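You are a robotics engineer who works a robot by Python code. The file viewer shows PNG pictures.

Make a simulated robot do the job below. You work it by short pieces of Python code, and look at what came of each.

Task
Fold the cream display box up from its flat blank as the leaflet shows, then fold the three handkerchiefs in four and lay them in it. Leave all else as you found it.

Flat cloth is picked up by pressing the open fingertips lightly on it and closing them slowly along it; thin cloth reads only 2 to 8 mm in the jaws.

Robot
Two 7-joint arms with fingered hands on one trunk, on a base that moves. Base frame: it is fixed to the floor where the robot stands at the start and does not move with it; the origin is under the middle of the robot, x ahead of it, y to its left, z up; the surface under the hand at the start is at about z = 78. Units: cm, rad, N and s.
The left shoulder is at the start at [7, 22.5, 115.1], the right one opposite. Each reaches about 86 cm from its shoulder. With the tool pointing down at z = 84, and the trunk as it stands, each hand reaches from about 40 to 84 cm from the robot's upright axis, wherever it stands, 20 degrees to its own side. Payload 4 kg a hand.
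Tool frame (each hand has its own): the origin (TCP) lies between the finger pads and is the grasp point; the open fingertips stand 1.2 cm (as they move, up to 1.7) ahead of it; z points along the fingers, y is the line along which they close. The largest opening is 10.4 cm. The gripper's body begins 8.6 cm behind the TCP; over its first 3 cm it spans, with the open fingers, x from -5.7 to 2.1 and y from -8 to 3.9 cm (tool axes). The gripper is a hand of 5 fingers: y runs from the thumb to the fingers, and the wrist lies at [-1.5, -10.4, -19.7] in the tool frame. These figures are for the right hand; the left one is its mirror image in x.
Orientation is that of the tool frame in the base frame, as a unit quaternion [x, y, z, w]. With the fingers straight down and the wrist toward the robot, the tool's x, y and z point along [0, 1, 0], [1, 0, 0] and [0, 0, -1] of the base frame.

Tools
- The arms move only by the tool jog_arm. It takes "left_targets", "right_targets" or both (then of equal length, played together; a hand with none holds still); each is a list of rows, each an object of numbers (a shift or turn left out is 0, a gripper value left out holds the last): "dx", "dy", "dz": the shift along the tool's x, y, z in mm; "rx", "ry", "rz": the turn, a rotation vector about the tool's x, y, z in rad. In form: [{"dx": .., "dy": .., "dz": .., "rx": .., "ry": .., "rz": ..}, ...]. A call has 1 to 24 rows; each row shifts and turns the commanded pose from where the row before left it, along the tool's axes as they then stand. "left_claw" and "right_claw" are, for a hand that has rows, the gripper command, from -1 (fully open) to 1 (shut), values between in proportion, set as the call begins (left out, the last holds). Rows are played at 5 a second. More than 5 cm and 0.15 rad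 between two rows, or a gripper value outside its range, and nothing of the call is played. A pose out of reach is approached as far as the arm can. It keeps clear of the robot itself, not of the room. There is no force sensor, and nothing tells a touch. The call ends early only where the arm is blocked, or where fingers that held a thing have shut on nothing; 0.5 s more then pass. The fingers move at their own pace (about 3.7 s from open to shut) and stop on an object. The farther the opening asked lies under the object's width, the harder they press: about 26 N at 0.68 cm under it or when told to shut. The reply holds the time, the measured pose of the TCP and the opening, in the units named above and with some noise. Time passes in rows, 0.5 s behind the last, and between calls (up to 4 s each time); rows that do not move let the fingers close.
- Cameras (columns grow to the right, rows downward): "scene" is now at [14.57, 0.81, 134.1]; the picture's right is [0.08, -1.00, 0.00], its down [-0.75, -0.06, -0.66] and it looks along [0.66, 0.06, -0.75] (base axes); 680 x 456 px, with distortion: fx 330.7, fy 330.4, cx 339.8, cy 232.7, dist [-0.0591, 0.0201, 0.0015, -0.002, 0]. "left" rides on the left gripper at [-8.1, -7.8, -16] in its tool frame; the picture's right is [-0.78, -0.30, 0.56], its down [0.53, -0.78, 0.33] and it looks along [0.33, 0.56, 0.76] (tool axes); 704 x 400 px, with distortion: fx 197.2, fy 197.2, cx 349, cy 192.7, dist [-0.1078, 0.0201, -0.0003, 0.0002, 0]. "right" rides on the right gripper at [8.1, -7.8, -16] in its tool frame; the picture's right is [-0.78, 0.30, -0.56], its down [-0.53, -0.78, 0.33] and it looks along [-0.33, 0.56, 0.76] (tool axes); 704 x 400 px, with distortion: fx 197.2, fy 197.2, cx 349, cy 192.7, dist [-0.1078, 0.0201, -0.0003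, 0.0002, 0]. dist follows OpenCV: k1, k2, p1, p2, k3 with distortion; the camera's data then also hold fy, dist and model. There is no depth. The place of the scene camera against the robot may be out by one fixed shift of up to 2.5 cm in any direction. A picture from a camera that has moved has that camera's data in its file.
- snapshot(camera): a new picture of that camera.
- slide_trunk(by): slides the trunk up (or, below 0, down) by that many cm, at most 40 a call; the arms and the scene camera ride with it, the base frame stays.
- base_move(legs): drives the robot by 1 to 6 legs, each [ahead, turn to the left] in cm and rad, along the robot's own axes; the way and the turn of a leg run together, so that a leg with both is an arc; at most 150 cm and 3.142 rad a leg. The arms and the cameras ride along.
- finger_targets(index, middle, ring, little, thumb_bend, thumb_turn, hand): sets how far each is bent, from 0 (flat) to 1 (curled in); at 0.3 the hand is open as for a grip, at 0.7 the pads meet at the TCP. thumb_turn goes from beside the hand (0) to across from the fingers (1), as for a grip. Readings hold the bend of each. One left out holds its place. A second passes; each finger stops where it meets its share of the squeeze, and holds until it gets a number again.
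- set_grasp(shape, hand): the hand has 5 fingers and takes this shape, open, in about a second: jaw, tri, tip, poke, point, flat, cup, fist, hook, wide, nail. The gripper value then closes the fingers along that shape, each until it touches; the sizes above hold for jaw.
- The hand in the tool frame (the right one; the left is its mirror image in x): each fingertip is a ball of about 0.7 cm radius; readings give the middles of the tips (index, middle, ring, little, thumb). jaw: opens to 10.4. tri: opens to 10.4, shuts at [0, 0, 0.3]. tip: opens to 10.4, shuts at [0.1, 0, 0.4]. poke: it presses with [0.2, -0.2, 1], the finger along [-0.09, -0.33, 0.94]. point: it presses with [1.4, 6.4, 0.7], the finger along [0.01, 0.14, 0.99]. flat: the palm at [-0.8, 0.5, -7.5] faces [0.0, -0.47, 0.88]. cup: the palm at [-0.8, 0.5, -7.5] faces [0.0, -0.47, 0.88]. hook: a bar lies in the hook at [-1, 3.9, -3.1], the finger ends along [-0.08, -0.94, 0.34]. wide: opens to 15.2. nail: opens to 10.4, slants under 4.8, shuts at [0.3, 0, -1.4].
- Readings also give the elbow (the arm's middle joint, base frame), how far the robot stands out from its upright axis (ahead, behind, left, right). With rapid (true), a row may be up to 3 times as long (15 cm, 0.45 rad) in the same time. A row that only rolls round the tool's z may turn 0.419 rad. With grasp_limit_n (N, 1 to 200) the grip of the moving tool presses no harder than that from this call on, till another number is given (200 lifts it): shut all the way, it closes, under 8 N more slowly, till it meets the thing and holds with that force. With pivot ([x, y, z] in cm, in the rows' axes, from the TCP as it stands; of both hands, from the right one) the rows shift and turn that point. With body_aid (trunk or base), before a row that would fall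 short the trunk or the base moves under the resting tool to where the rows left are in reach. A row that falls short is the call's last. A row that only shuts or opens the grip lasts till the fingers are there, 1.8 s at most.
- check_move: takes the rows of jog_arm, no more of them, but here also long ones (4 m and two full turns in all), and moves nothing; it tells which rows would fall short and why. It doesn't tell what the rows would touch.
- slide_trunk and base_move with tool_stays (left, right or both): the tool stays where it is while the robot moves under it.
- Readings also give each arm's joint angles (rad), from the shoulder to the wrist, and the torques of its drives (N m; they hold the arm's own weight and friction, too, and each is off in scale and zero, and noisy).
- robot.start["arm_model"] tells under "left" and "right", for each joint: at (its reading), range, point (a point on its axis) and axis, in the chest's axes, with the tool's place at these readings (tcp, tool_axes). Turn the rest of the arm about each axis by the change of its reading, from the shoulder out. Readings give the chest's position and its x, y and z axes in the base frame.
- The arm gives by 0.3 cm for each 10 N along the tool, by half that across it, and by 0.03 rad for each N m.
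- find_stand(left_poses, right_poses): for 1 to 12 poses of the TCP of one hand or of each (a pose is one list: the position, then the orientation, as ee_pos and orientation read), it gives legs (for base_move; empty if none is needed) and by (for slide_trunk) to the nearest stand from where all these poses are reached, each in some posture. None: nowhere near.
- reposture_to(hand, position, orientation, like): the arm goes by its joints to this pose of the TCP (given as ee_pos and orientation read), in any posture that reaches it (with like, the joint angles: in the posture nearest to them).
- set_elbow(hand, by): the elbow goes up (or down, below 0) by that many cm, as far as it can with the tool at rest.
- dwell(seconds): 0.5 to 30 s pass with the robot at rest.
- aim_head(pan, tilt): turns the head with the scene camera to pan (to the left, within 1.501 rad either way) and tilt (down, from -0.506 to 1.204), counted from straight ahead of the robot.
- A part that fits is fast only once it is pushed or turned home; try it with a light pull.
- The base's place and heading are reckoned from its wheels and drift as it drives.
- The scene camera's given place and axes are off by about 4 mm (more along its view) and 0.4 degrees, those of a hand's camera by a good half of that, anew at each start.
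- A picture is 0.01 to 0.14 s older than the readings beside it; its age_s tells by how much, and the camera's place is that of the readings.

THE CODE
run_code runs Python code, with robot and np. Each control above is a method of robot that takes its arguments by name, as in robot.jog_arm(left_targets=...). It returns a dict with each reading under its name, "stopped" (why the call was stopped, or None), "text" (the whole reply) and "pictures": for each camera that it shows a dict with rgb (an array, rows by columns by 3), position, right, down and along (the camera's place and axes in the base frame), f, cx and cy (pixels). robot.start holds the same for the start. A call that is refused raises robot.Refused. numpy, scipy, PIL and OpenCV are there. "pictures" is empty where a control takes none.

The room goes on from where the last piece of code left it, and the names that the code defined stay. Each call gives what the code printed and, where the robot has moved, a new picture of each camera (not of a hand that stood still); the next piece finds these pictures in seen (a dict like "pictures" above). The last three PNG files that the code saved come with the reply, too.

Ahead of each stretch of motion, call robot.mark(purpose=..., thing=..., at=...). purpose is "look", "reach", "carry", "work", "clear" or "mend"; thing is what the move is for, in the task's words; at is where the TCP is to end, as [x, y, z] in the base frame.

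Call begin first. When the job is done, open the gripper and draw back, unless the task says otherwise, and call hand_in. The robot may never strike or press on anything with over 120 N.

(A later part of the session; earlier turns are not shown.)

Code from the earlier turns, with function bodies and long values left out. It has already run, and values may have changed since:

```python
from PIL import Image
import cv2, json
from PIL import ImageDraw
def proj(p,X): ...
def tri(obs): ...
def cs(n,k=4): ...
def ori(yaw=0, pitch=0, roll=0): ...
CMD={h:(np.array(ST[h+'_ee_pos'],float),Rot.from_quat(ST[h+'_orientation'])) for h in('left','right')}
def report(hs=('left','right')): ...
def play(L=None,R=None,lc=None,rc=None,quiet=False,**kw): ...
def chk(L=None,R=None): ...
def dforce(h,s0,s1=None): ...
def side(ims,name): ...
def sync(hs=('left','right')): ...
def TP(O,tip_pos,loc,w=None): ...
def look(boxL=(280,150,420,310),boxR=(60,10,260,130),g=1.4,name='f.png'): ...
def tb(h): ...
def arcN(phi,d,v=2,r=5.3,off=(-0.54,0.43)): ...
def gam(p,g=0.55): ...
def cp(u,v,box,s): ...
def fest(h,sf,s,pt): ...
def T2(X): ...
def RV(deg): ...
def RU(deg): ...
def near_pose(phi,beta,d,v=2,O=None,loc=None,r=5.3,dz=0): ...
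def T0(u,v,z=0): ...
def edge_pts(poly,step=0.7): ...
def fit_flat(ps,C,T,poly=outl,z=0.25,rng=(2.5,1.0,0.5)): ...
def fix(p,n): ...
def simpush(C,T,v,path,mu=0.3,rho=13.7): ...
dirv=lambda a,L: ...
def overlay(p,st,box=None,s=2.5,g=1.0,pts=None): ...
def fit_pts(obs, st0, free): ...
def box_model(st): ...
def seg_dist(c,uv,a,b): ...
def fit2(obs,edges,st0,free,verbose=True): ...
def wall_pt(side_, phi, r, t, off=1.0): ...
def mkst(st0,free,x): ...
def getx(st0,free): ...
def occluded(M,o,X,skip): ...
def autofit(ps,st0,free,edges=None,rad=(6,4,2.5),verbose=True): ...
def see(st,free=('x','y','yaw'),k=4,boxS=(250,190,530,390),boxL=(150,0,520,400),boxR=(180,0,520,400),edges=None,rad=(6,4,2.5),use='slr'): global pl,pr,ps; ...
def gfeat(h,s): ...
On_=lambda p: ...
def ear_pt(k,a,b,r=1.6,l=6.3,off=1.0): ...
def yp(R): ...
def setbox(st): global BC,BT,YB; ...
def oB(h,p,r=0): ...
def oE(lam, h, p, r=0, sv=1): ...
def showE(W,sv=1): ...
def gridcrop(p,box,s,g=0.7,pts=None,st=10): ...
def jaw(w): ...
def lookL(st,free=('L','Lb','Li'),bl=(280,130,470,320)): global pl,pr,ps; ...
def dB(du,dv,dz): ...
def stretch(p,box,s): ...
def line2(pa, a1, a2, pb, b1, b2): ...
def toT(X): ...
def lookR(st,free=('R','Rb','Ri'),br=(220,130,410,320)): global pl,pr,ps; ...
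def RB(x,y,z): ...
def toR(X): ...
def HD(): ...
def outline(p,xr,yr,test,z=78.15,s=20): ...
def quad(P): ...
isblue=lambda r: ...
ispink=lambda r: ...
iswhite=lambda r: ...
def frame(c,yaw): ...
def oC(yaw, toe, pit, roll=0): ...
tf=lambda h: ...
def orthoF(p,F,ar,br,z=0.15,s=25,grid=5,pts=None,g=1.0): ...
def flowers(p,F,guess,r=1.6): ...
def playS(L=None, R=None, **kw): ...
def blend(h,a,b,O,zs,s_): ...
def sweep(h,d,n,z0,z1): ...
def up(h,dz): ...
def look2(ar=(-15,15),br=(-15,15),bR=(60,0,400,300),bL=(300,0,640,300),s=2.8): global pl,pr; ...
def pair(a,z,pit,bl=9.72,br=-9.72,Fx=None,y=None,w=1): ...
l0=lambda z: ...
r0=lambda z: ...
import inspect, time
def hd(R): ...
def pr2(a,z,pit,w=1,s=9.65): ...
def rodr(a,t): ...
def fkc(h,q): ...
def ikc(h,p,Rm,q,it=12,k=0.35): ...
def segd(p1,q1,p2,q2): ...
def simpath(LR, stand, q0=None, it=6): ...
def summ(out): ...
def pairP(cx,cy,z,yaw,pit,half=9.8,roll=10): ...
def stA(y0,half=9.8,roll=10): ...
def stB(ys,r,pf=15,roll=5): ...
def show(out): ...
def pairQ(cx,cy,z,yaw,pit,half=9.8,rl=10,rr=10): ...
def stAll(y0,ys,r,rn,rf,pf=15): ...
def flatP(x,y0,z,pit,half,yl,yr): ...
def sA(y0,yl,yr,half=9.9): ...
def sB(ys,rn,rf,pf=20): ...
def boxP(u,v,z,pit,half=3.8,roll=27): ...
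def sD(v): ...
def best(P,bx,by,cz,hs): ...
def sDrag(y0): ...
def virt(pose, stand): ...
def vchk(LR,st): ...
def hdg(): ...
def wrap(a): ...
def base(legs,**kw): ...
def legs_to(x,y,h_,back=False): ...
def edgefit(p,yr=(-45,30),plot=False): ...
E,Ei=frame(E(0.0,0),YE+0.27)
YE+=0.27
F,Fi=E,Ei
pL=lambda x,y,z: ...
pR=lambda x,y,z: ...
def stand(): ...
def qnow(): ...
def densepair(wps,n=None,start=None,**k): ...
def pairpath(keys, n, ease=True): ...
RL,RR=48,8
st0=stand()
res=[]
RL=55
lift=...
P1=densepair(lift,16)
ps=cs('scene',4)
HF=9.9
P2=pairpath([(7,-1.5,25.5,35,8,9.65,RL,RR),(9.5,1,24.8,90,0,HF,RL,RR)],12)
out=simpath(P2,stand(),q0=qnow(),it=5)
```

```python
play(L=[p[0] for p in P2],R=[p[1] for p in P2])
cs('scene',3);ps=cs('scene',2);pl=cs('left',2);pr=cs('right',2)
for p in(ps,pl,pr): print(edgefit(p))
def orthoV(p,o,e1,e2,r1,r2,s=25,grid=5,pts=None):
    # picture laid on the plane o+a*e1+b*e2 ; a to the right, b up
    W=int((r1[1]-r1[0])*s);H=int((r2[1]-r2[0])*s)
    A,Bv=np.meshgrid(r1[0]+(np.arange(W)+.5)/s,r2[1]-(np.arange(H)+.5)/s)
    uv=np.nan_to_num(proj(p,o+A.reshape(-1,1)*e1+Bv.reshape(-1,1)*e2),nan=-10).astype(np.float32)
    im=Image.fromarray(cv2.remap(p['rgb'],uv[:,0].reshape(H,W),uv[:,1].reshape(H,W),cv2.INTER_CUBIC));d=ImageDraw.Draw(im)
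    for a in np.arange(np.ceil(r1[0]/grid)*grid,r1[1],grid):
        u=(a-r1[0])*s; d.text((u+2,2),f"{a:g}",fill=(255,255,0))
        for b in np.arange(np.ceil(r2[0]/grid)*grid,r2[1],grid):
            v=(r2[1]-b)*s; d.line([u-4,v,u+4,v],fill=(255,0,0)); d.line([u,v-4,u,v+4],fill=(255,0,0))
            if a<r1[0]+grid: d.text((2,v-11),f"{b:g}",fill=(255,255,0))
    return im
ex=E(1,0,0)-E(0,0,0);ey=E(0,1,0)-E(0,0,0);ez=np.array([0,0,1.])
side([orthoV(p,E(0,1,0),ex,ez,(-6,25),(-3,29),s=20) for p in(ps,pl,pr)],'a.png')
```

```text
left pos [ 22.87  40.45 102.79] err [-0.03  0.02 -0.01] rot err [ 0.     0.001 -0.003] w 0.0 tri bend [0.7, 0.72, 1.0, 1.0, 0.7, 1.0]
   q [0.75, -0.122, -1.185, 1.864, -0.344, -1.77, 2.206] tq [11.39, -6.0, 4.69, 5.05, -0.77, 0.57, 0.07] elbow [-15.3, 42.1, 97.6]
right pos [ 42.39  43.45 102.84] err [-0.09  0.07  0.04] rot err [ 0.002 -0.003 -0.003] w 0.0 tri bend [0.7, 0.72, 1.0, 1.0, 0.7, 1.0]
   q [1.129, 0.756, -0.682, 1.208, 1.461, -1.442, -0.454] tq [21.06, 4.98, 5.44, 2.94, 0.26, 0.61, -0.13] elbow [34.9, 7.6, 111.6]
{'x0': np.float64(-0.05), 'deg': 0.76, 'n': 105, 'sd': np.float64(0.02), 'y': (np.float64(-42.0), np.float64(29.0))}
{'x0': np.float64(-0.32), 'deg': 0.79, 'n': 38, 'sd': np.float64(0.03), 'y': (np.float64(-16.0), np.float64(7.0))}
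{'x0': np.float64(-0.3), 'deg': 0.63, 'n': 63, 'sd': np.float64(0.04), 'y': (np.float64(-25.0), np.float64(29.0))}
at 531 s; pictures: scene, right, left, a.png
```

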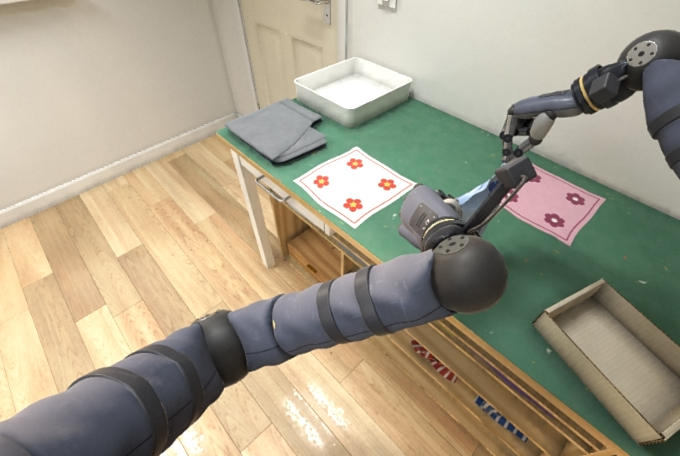

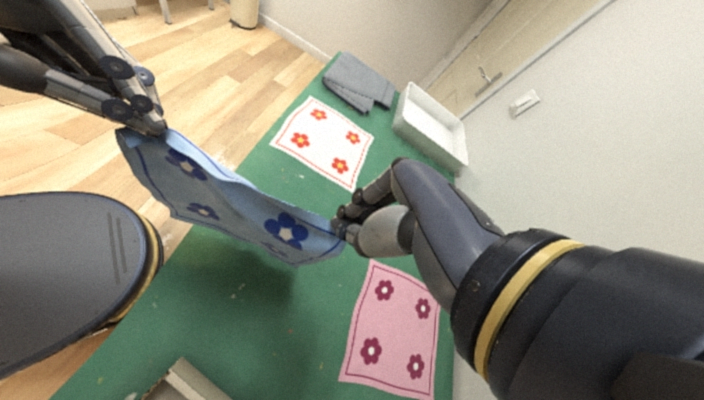

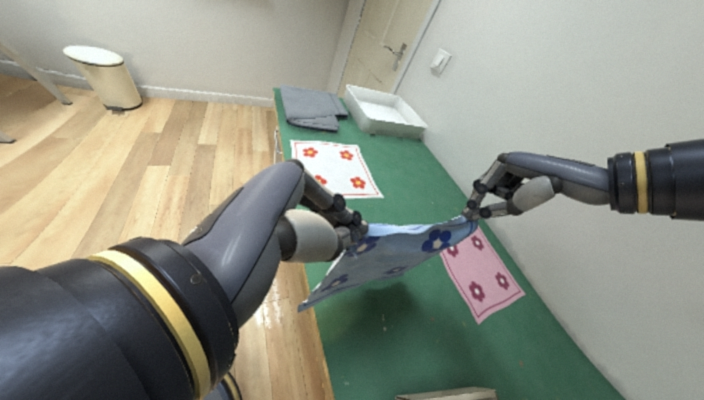

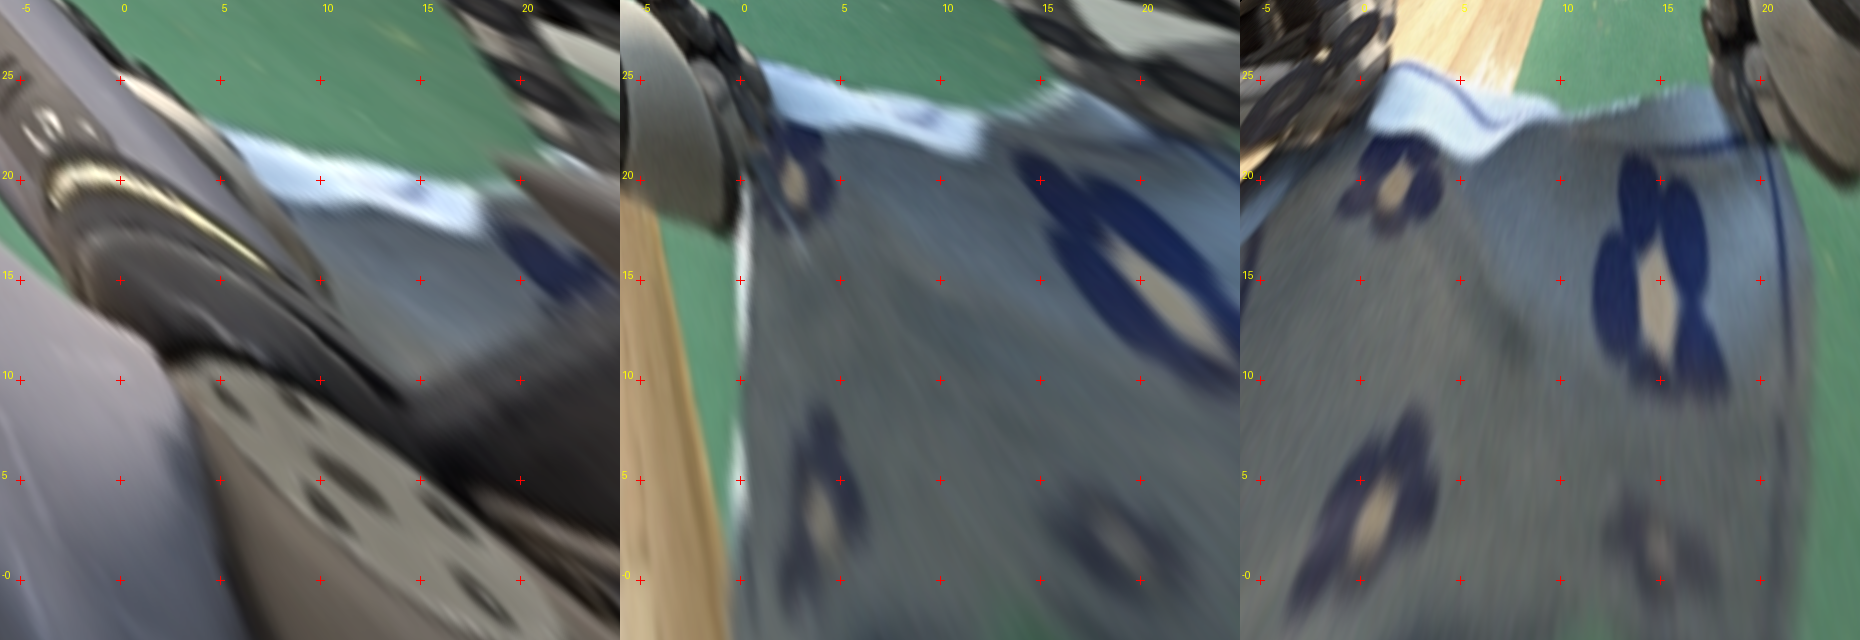

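```python
def reE(x0,dg):
    global E,Ei,YE,F,Fi,ex,ey
    E,Ei=frame(E(x0,0),YE+dg); YE+=dg; F,Fi=E,Ei; ex=E(1,0,0)-E(0,0,0);ey=E(0,1,0)-E(0,0,0)
reE(-0.25,0.7)
side([gridcrop(pr,(110,110,370,290),3.6,0.9,st=20),gridcrop(pl,(280,190,500,330),4.4,0.8,st=20)],'b.png')
print(Ei(CMD['left'][0]),Ei(CMD['right'][0]))
```

```text
[-0.1377718   1.00175792 24.8       ] [19.66075051  0.7598613  24.8       ]
at 531 s; pictures: b.png
```

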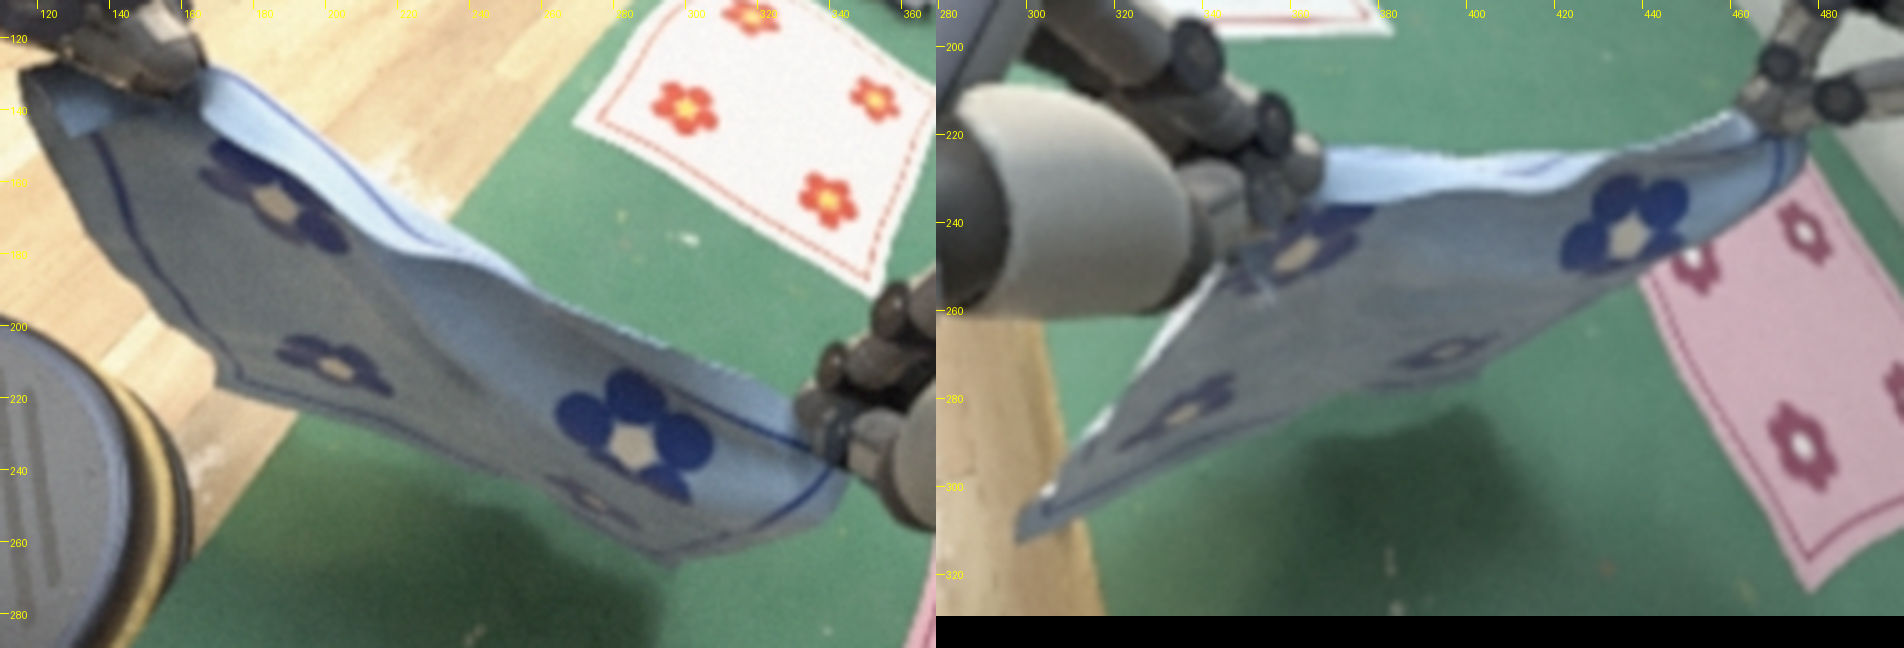

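```python
for nm,a,b in[('near bottom',(169,217),(297.7,312.5)),('far bottom',(296.5,268),(403,274.5)),('flower near low',(203,212),(336,283)),('flower far low',(274,249),(395.5,269.5)),('flower near up',(186.5,166),(360.5,247)),('flower far up',(285,233.5),(436.5,243.5))]:
    X,r=tri([(pr,np.array(a)),(pl,np.array(b))]); print(nm,Ei(X).round(1),r)
```

```text
near bottom [-3.3 -2.1  2.2] [array([ 0.3, -0.4]), array([0.1, 0.4])]
far bottom [20.6 -0.8  1.8] [array([ 0.1, -0.3]), array([0.1, 0.3])]
flower near low [ 2.7 -0.   8.2] [array([ 0.3, -0.4]), array([0.1, 0.4])]
flower far low [14.9 -0.4  7.8] [array([ 0.2, -0.4]), array([0.1, 0.4])]
flower near up [ 2.5  0.7 20.5] [array([ 0.3, -0.4]), array([0.1, 0.4])]
flower far up [14.8 -0.9 20. ] [array([ 0.1, -0.2]), array([0.1, 0.2])]
at 531 s; pictures: none, as the robot has not moved
```

```python
def playP(P,**k): return playS(L=[p[0] for p in P],R=[p[1] for p in P],**k)
def chkP(P):
    k=max(1,int(np.ceil(len(P)/22))); Q=P[k-1::k]+[P[-1]]
    return chk(L=[p[0] for p in Q],R=[p[1] for p in Q])['text'].split('\nleft fingertips')[0]
CX=10.2
K=[(9.76,0.88,24.8,89.3,0,HF,RL,RR),(CX,2.4,22.4,90,0,HF,RL,RR),(CX,6,18.5,90,-2,HF,RL,RR),(CX,10,14.5,90,-3,HF,RL,RR),(CX,12.6,12.0,90,-3,HF,RL,RR)]
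P3=pairpath(K,12); print(chkP(P3))
robot.mark(purpose='work',thing='blue handkerchief',at=list(P3[-1][1][0]))
playP(P3)
ps=cs('scene',4);pl=cs('left',4);pr=cs('right',4)
side([orthoF(p,E,(-6,25),(-6,18),s=26,grid=2,z=0.1) for p in(ps,pl,pr)],'a.png')
```

```text
every row is in reach
left pos [21.51 51.93 89.96] err [ 0.05 -0.01 -0.04] rot err [ 0.005  0.003 -0.006] w 0.0 tri bend [0.7, 0.72, 1.0, 1.0, 0.7, 1.0]
   q [0.766, 0.19, -1.274, 1.667, -0.211, -1.337, 2.477] tq [13.34, -2.88, 5.93, 4.99, -0.8, 0.38, 0.08] elbow [-23.4, 48.2, 97.6]
right pos [40.86 55.13 90.08] err [-0.15 -0.    0.08] rot err [ 0.001 -0.001  0.   ] w 0.0 tri bend [0.7, 0.72, 1.0, 1.0, 0.7, 1.0]
   q [1.243, 0.297, -0.778, 0.442, 1.339, -1.213, -0.799] tq [24.56, 1.63, 2.24, 3.81, 0.4, 0.52, -0.19] elbow [28.2, 21.5, 111.9]
at 538 s; pictures: scene, right, left, a.png
```

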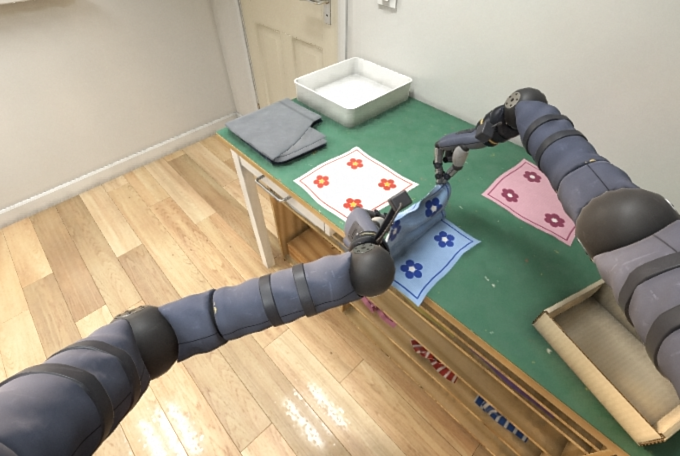

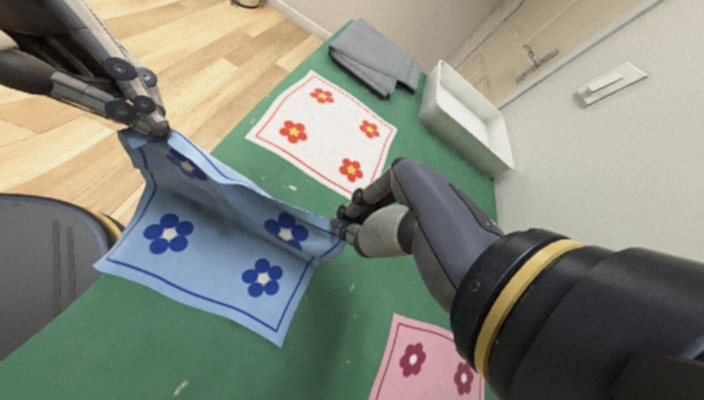

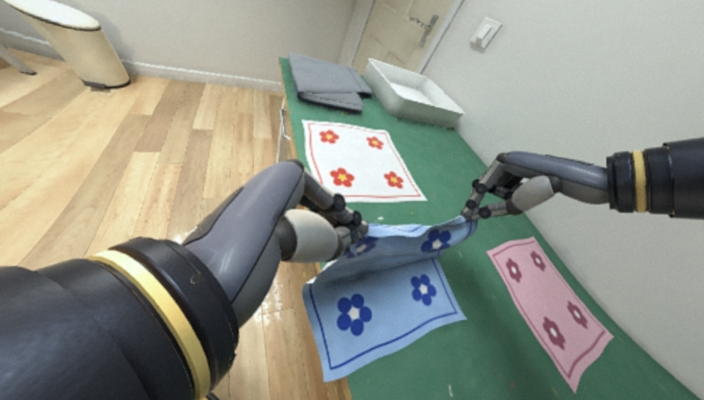

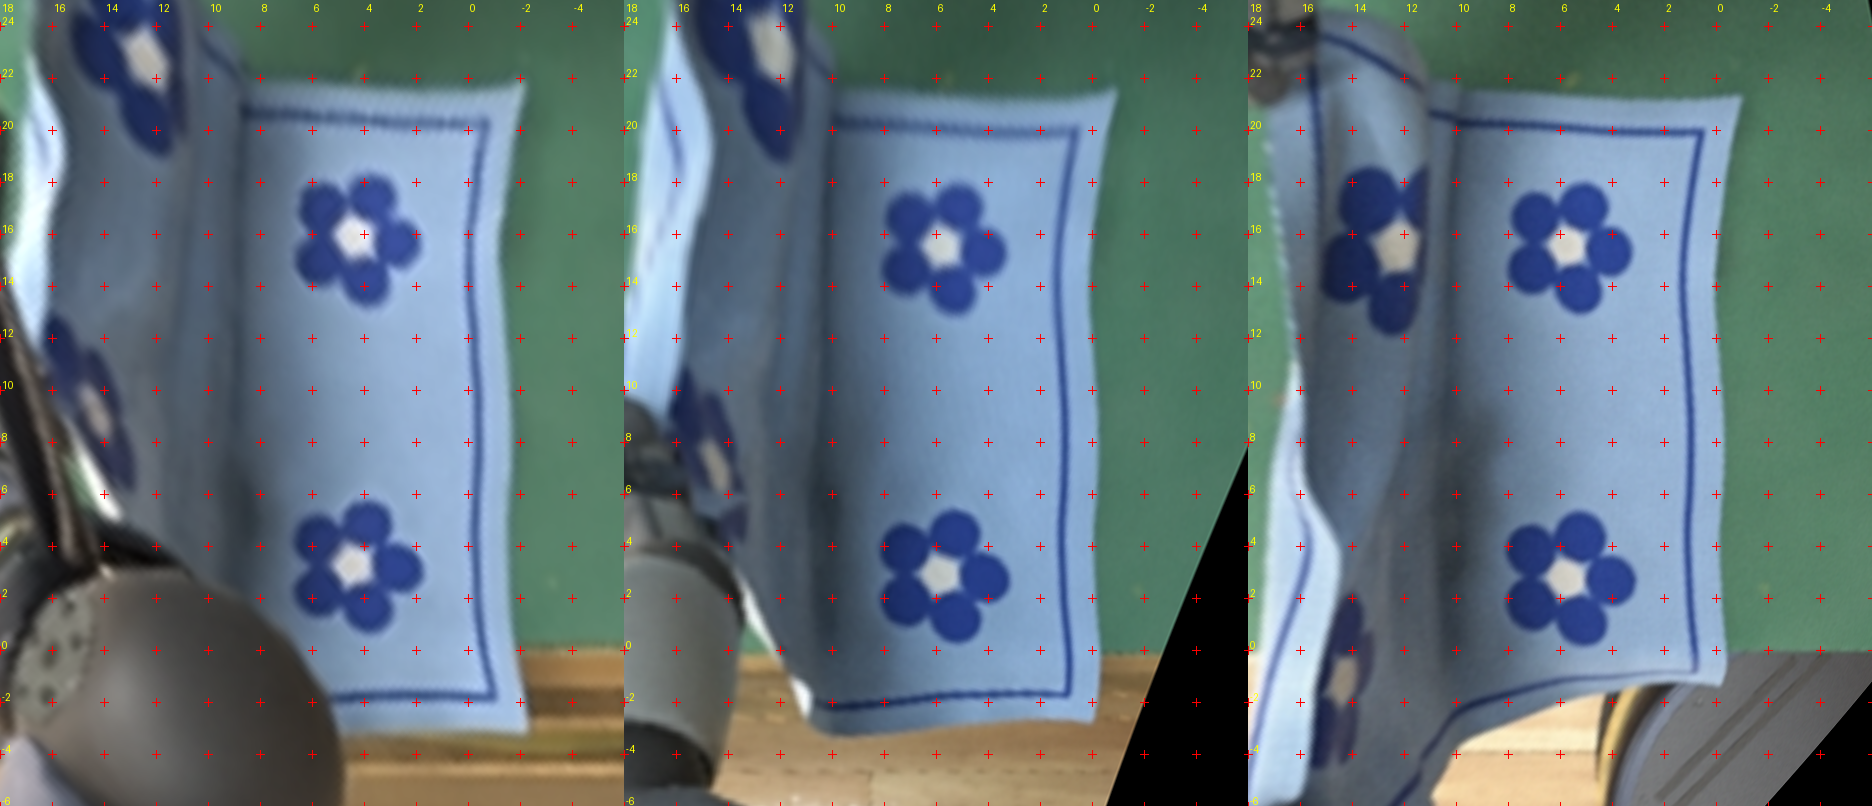

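```python
for pf in(12,20,28):
    K=[(CX,12.6,12.0,90,-3,HF,RL,RR),(10.1,9.6,11.0,90,2,HF,RL,RR),(10,5.6,9.0,90,pf*.5,HF,RL,RR),(9.9,2.4,6.0,90,pf*.85,HF,RL,RR),(9.8,0.9,3.6,90,pf,HF,RL,RR),(9.8,1.3,2.7,90,pf,9.85,RL,RR),(9.8,-2,4,90,pf,HF,RL,RR)]
    P4=pairpath(K,14); out=simpath(P4,stand(),q0=qnow(),it=5); print(pf,chkP(P4),summ(out)); show(out[-1:])
```

```text
12 every row is in reach {'err': np.float64(0.02), 'mg': np.float64(0.27), 'arm': np.float64(28.2), 'trunk': np.float64(24.7), 'tab': np.float64(17.0)}
l e0.0 m0.27(j2) [ 0.5 -0.1 -1.4  1.4 -0.8 -1.4  2.5] el[-43.   3.  14.] | r e0.0 m0.84(j6) [ 0.6  0.6 -0.3  1.1  1.4 -1.2 -1. ] el[ -0. -36.  21.] arm28 tr25 tab17
20 every row is in reach {'err': np.float64(0.02), 'mg': np.float64(0.25), 'arm': np.float64(26.9), 'trunk': np.float64(24.8), 'tab': np.float64(16.9)}
l e0.0 m0.25(j2) [ 0.5 -0.1 -1.5  1.3 -0.9 -1.5  2.6] el[-42.   3.  14.] | r e0.0 m0.83(j6) [ 0.5  0.6 -0.1  1.1  1.5 -1.2 -1.1] el[ -2. -36.  20.] arm27 tr25 tab17
28 every row is in reach {'err': np.float64(0.02), 'mg': np.float64(0.23), 'arm': np.float64(25.6), 'trunk': np.float64(24.8), 'tab': np.float64(14.9)}
l e0.0 m0.23(j2) [ 0.5 -0.2 -1.6  1.2 -0.9 -1.5  2.6] el[-41.   3.  15.] | r e0.0 m0.80(j6) [ 0.5  0.5  0.   1.   1.5 -1.2 -1.3] el[ -3. -35.  18.] arm26 tr25 tab16
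at 538 s; pictures: scene
```

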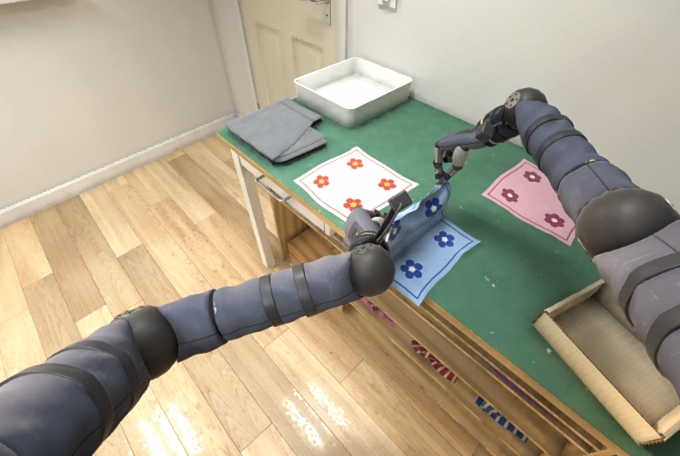

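```python
pf=25
K=[(CX,12.6,12.0,90,-3,HF,RL,RR),(10.1,9.6,11.0,90,2,HF,RL,RR),(10,5.6,9.0,90,pf*.5,HF,RL,RR),(9.9,2.4,6.0,90,pf*.85,HF,RL,RR),(9.8,0.9,3.7,90,pf,HF,RL,RR),(9.8,1.3,2.7,90,pf,9.85,RL,RR)]
P4=pairpath(K,13)
robot.mark(purpose='work',thing='blue handkerchief',at=list(P4[-1][1][0]))
playP(P4)
ps=cs('scene',4);pl=cs('left',4);pr=cs('right',4)
side([orthoF(p,E,(-6,25),(-6,18),s=26,grid=2,z=0.1) for p in(ps,pl,pr)],'a.png')
side([gridcrop(pr,(60,60,400,340),2.8,0.9,st=20),gridcrop(pl,(260,150,560,330),3.2,0.8,st=20)],'b.png')
```

```text
left pos [22.87 40.77 80.7 ] err [-0.07  0.03  0.  ] rot err [-0.002  0.002 -0.008] w 0.0 tri bend [0.71, 0.72, 1.0, 1.0, 0.7, 1.0]
   q [0.583, -0.101, -1.609, 1.246, -0.82, -1.485, 2.618] tq [10.67, -7.14, 4.36, 5.8, -1.02, -0.21, 0.04] elbow [-18.5, 38.4, 93.5]
right pos [42.21 43.93 80.76] err [-0.17  0.02  0.06] rot err [-0.004  0.001  0.001] w 0.0 tri bend [0.7, 0.72, 1.0, 1.0, 0.7, 1.0]
   q [0.604, 0.611, -0.393, 0.937, 1.791, -0.998, -1.251] tq [17.93, 9.45, 4.02, 4.74, 0.78, 0.33, -0.21] elbow [28.6, 4.6, 99.2]
at 542 s; pictures: scene, right, left, a.png, b.png
```

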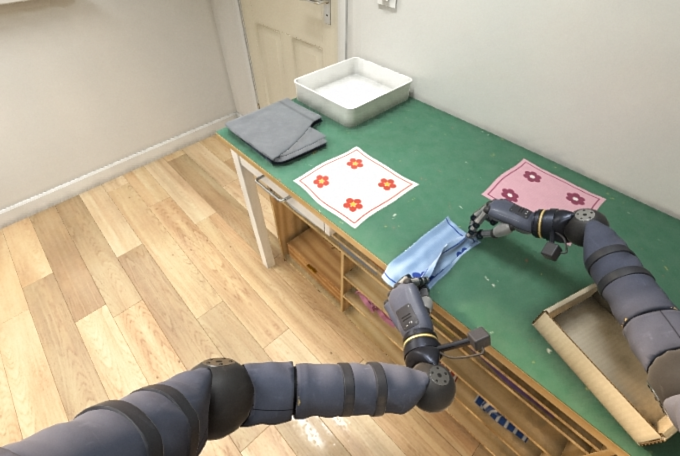

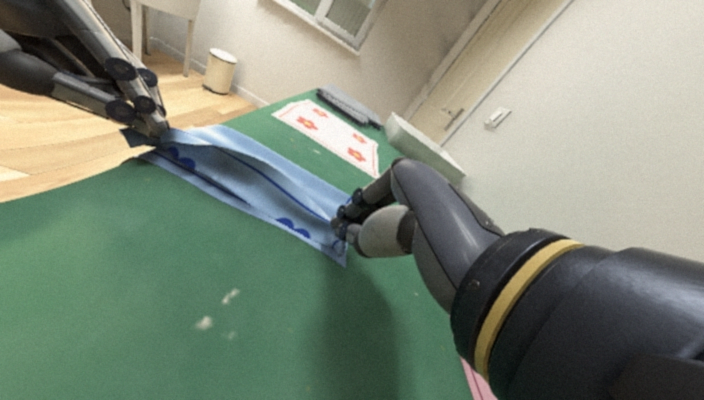

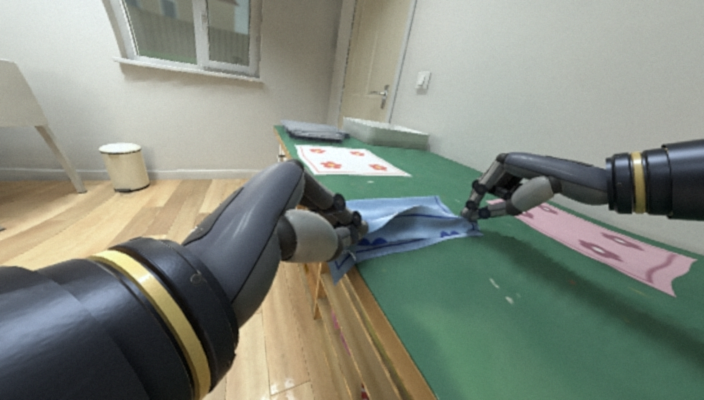

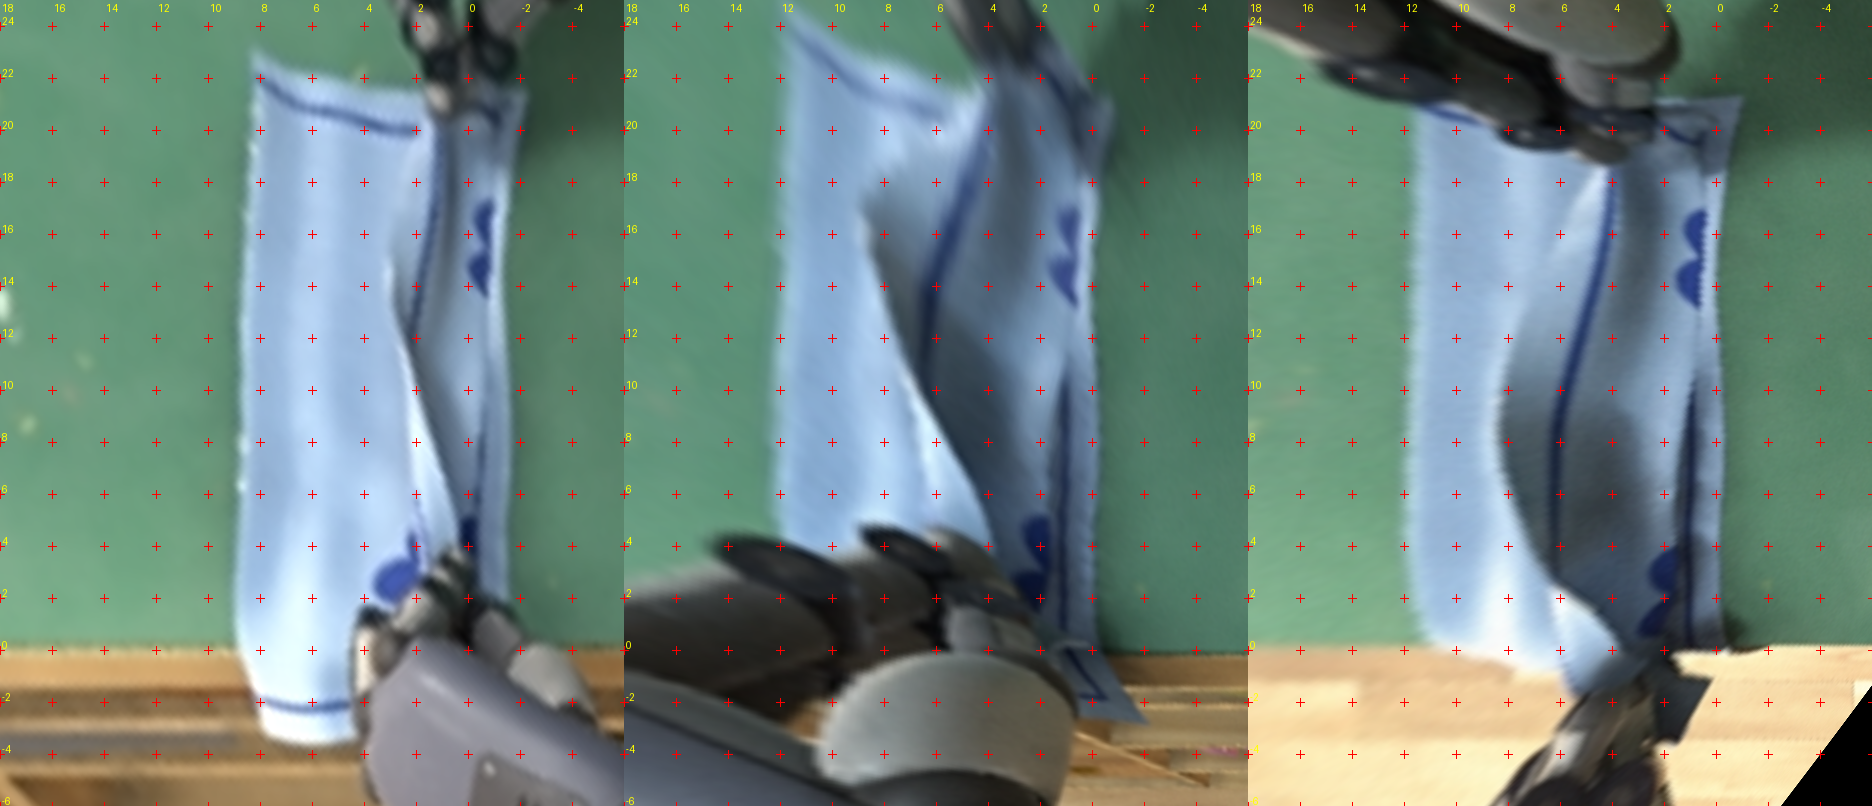

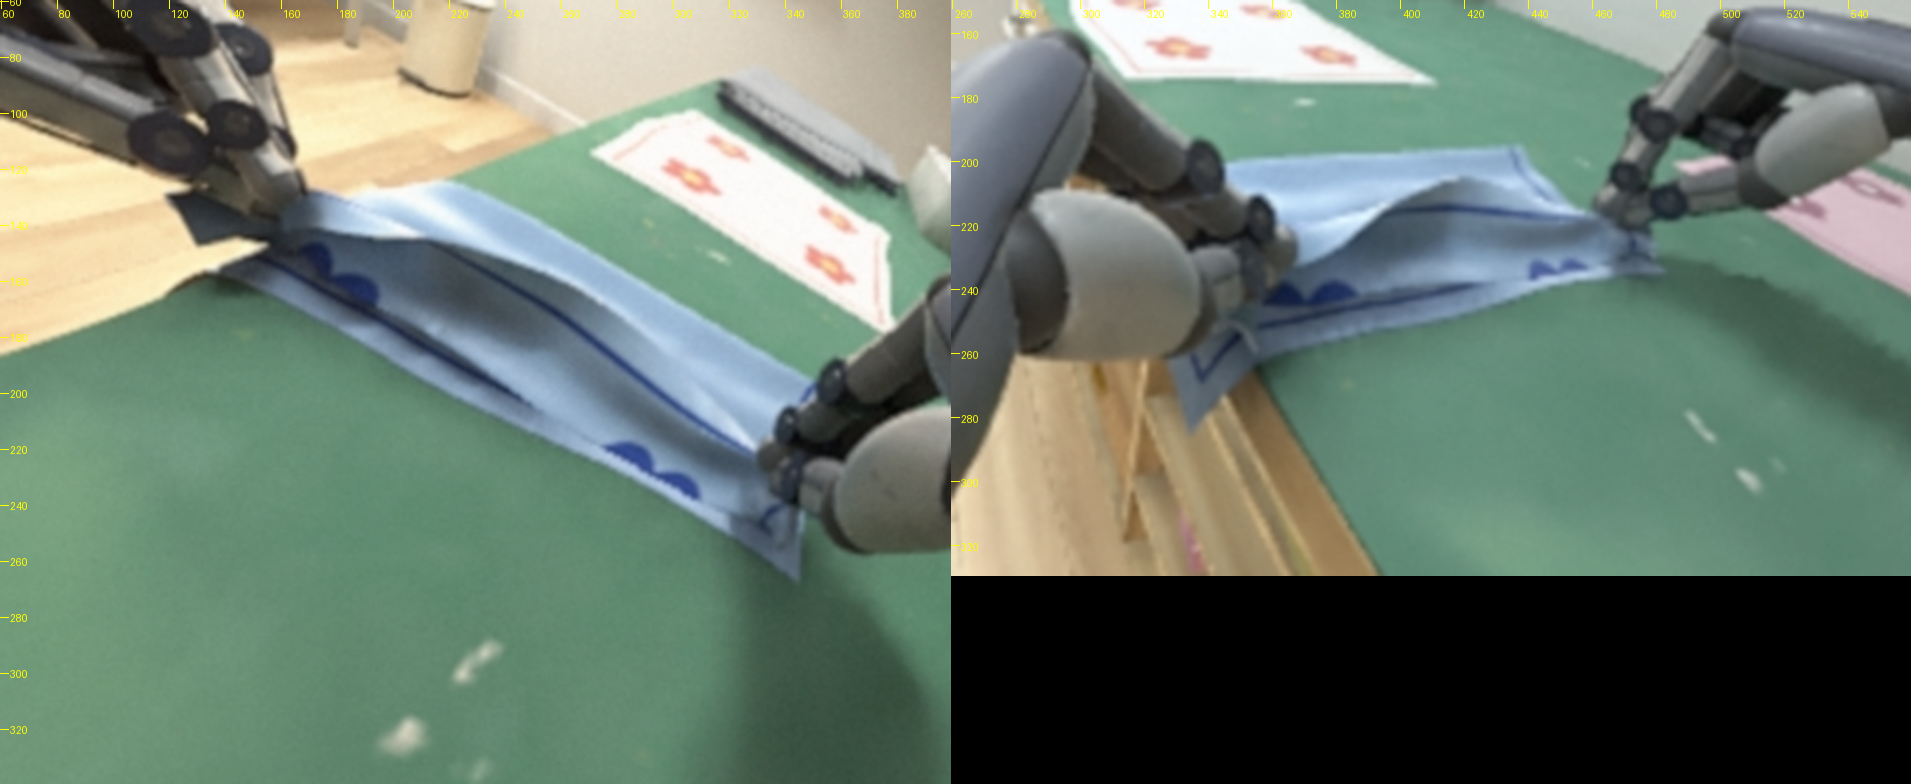

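```python
k_=lambda y,z,p,x=9.8,h=HF:(x,y,z,90,p,h,RL,RR)
K=[k_(1.3,2.7,25),k_(2.8,5.8,20),k_(6.5,9.3,10),k_(11.8,11.2,0)]
Pa=pairpath(K,9)
K=[k_(11.8,11.2,0),k_(8.6,9.6,6),k_(6.0,7.0,15),k_(4.6,4.5,22),k_(3.7,2.8,27)]
Pb=pairpath(K,10); print(chkP(Pa+Pb))
robot.mark(purpose='mend',thing='blue handkerchief',at=list(Pb[-1][1][0]))
playP(Pa+Pb)
ps=cs('scene',4);pl=cs('left',4);pr=cs('right',4)
side([orthoF(p,E,(-6,25),(-6,18),s=26,grid=2,z=0.1) for p in(ps,pl,pr)],'a.png')
side([gridcrop(pr,(60,60,400,340),2.8,0.9,st=20),gridcrop(pl,(260,150,560,330),3.2,0.8,st=20)],'b.png')
```

```text
every row is in reach
left pos [22.46 43.16 80.8 ] err [-0.04  0.06  0.  ] rot err [-0.003  0.    -0.002] w 0.0 tri bend [0.71, 0.72, 1.0, 1.0, 0.7, 1.0]
   q [0.588, -0.065, -1.58, 1.248, -0.85, -1.454, 2.606] tq [10.54, -7.07, 4.32, 5.18, -1.04, -0.09, 0.1] elbow [-19.3, 39.3, 93.5]
right pos [41.87 46.32 80.89] err [-0.17  0.03  0.09] rot err [ 0.005 -0.001 -0.004] w 0.0 tri bend [0.7, 0.72, 1.0, 1.0, 0.7, 1.0]
   q [0.644, 0.557, -0.391, 0.869, 1.803, -0.984, -1.302] tq [18.96, 8.48, 3.55, 4.36, 0.8, 0.29, -0.2] elbow [28.2, 6.7, 99.1]
at 547 s; pictures: scene, right, left, a.png, b.png
```

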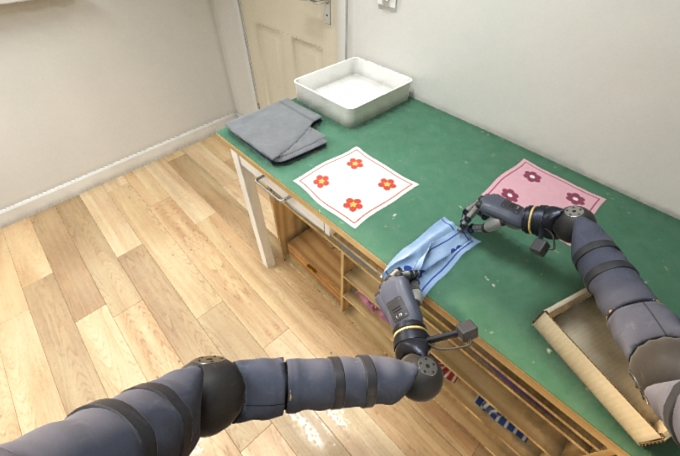

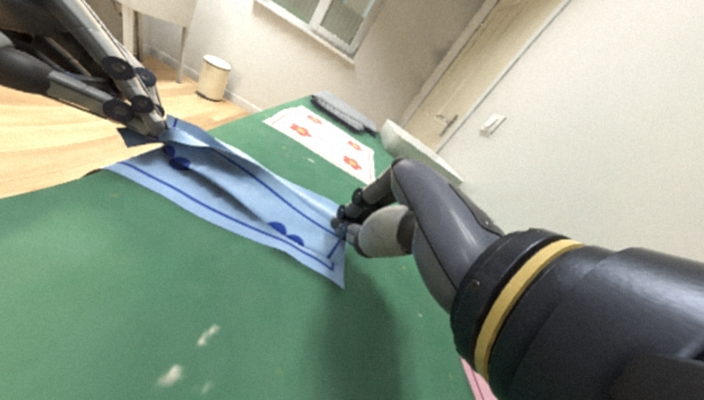

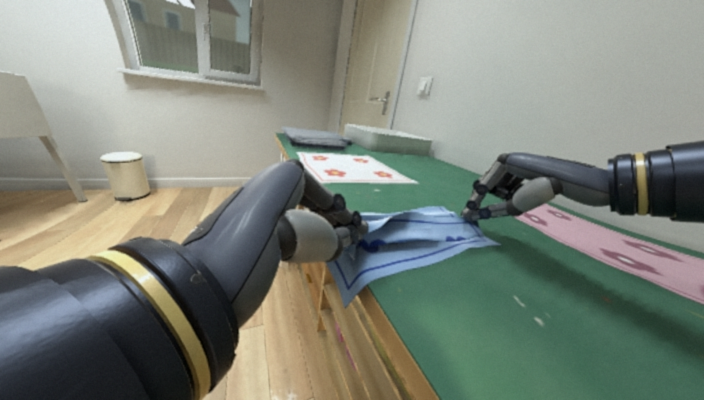

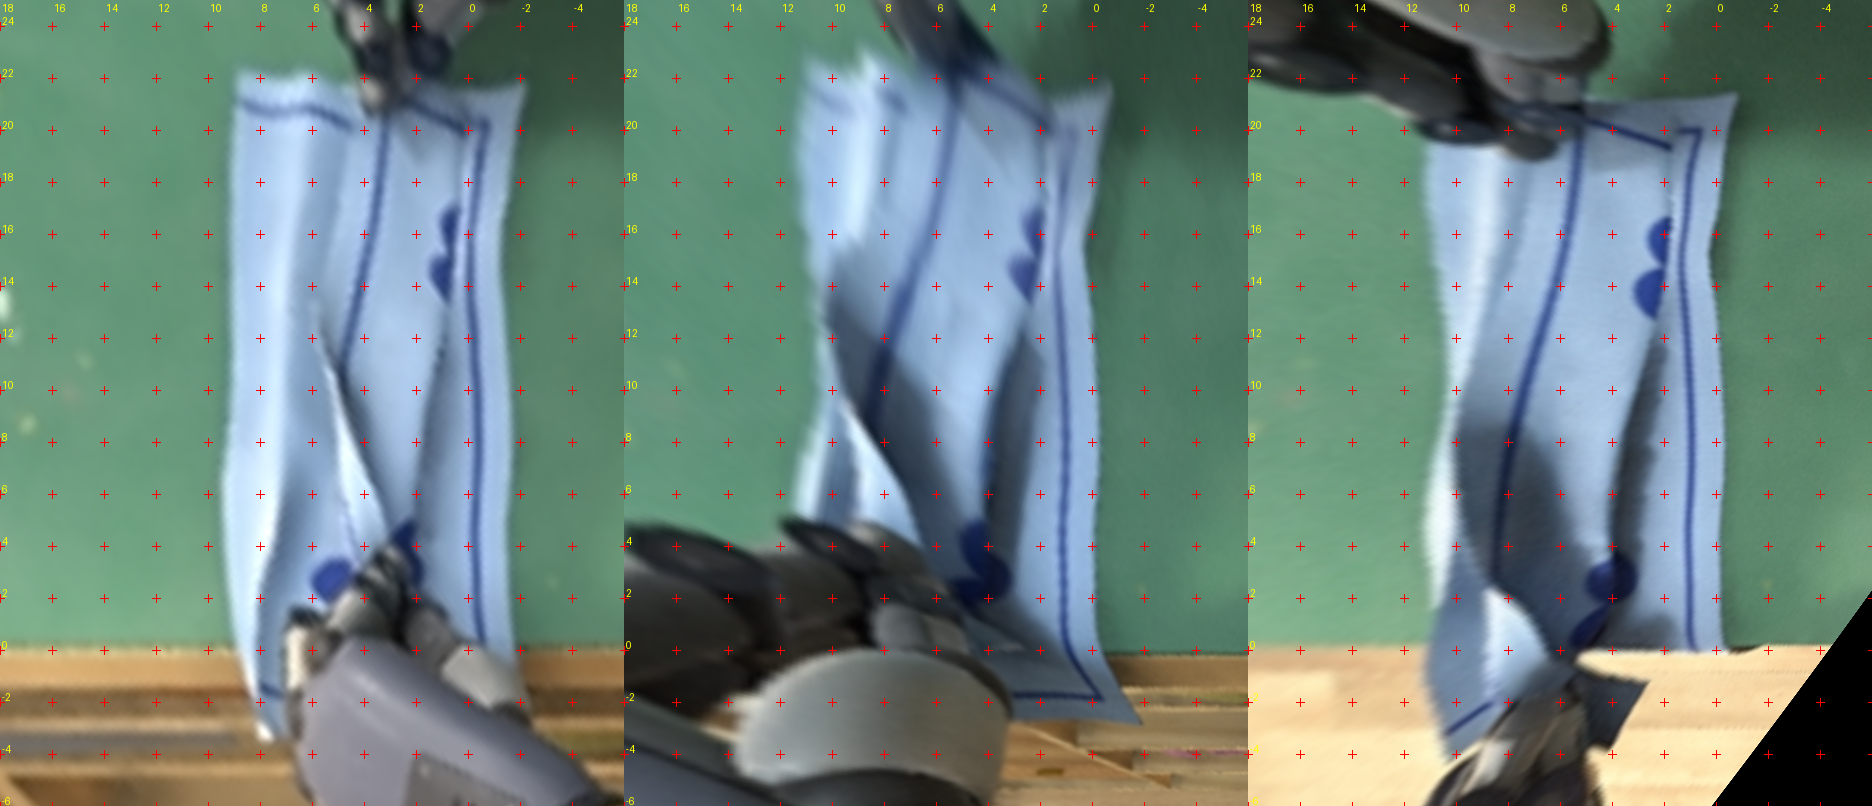

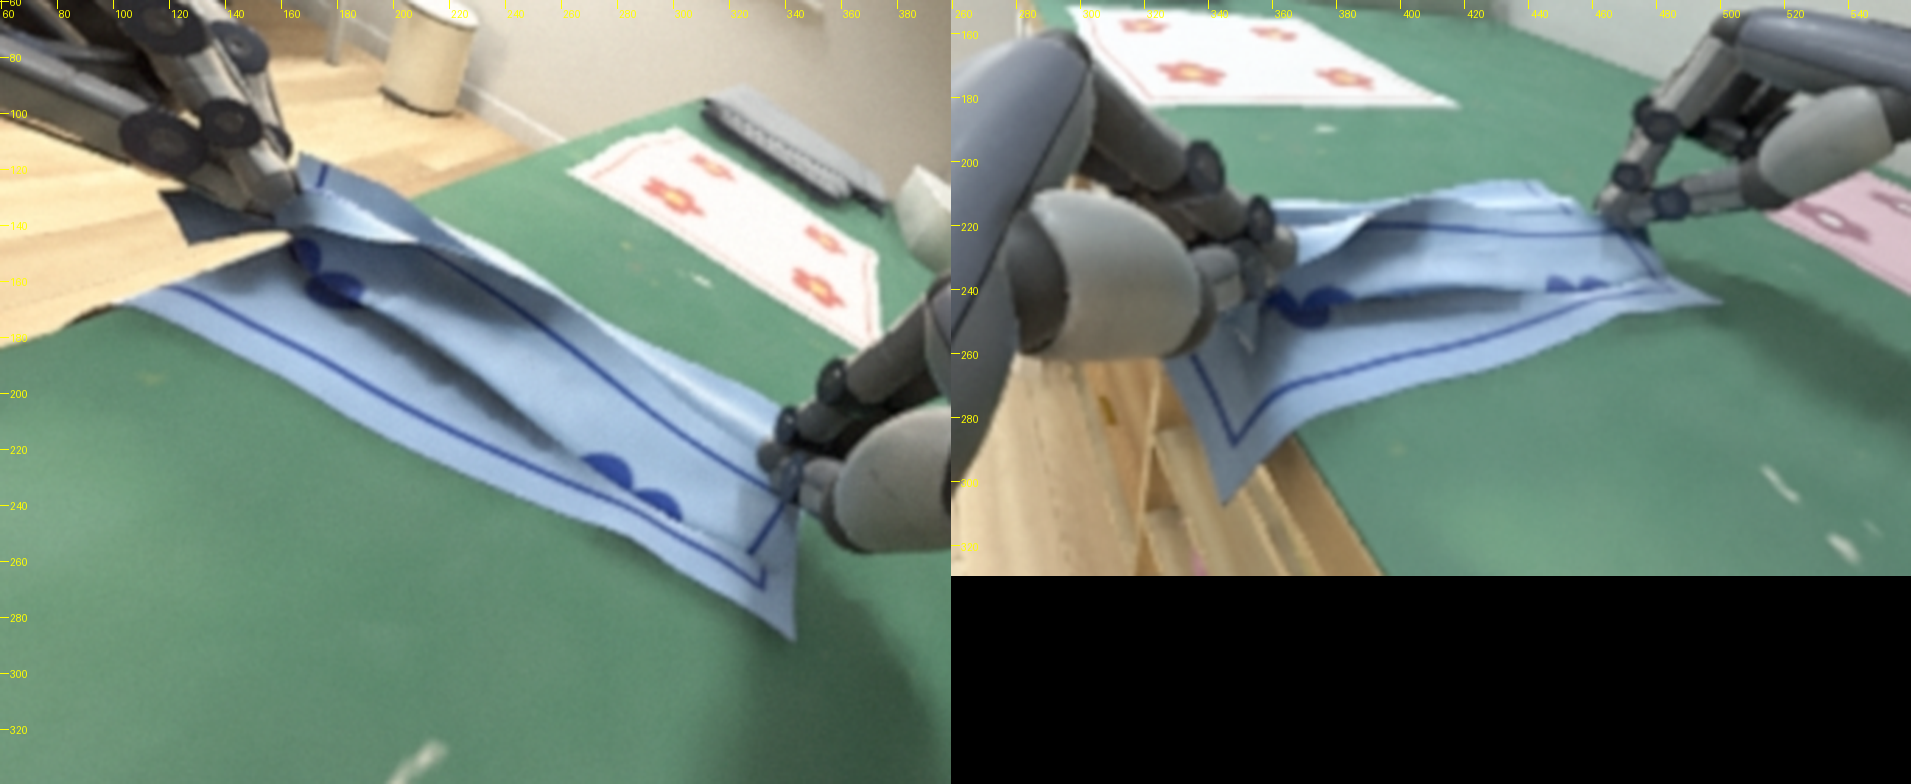

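```python
K=[k_(3.7,2.8,27),k_(5.0,7.0,18),k_(9.5,10.8,6),k_(13,11.0,0),k_(15.3,9.0,-3)]
Pa=pairpath(K,11)
K=[k_(15.3,9.0,-3),k_(12.3,8.9,3),k_(8.5,7.6,12),k_(5.5,5.3,21),k_(3.5,2.7,27)]
Pb=pairpath(K,10); print(chkP(Pa+Pb)); print(summ(simpath(Pa+Pb,stand(),q0=qnow(),it=5)))
robot.mark(purpose='mend',thing='blue handkerchief',at=list(Pb[-1][1][0]))
if chkP(Pa+Pb).startswith('every'):
    playP(Pa+Pb)
    ps=cs('scene',4);pl=cs('left',4);pr=cs('right',4)
    side([orthoF(p,E,(-6,25),(-6,18),s=26,grid=2,z=0.1) for p in(ps,pl,pr)],'a.png')
    side([gridcrop(pr,(60,60,400,340),2.8,0.9,st=20),gridcrop(pl,(260,150,560,330),3.2,0.8,st=20)],'b.png')
```

```text
right hand would fall short: row 10, 11 (row 10: the arm is stretched; short by 1.1 cm and 0.017 rad; another posture of the arm reaches the last pose; with body_aid the robot looks for a place from which the rows are in reach)
{'err': np.float64(2.51), 'mg': np.float64(0.02), 'arm': np.float64(28.1), 'trunk': np.float64(27.4), 'tab': np.float64(15.2)}
at 547 s; pictures: scene
```

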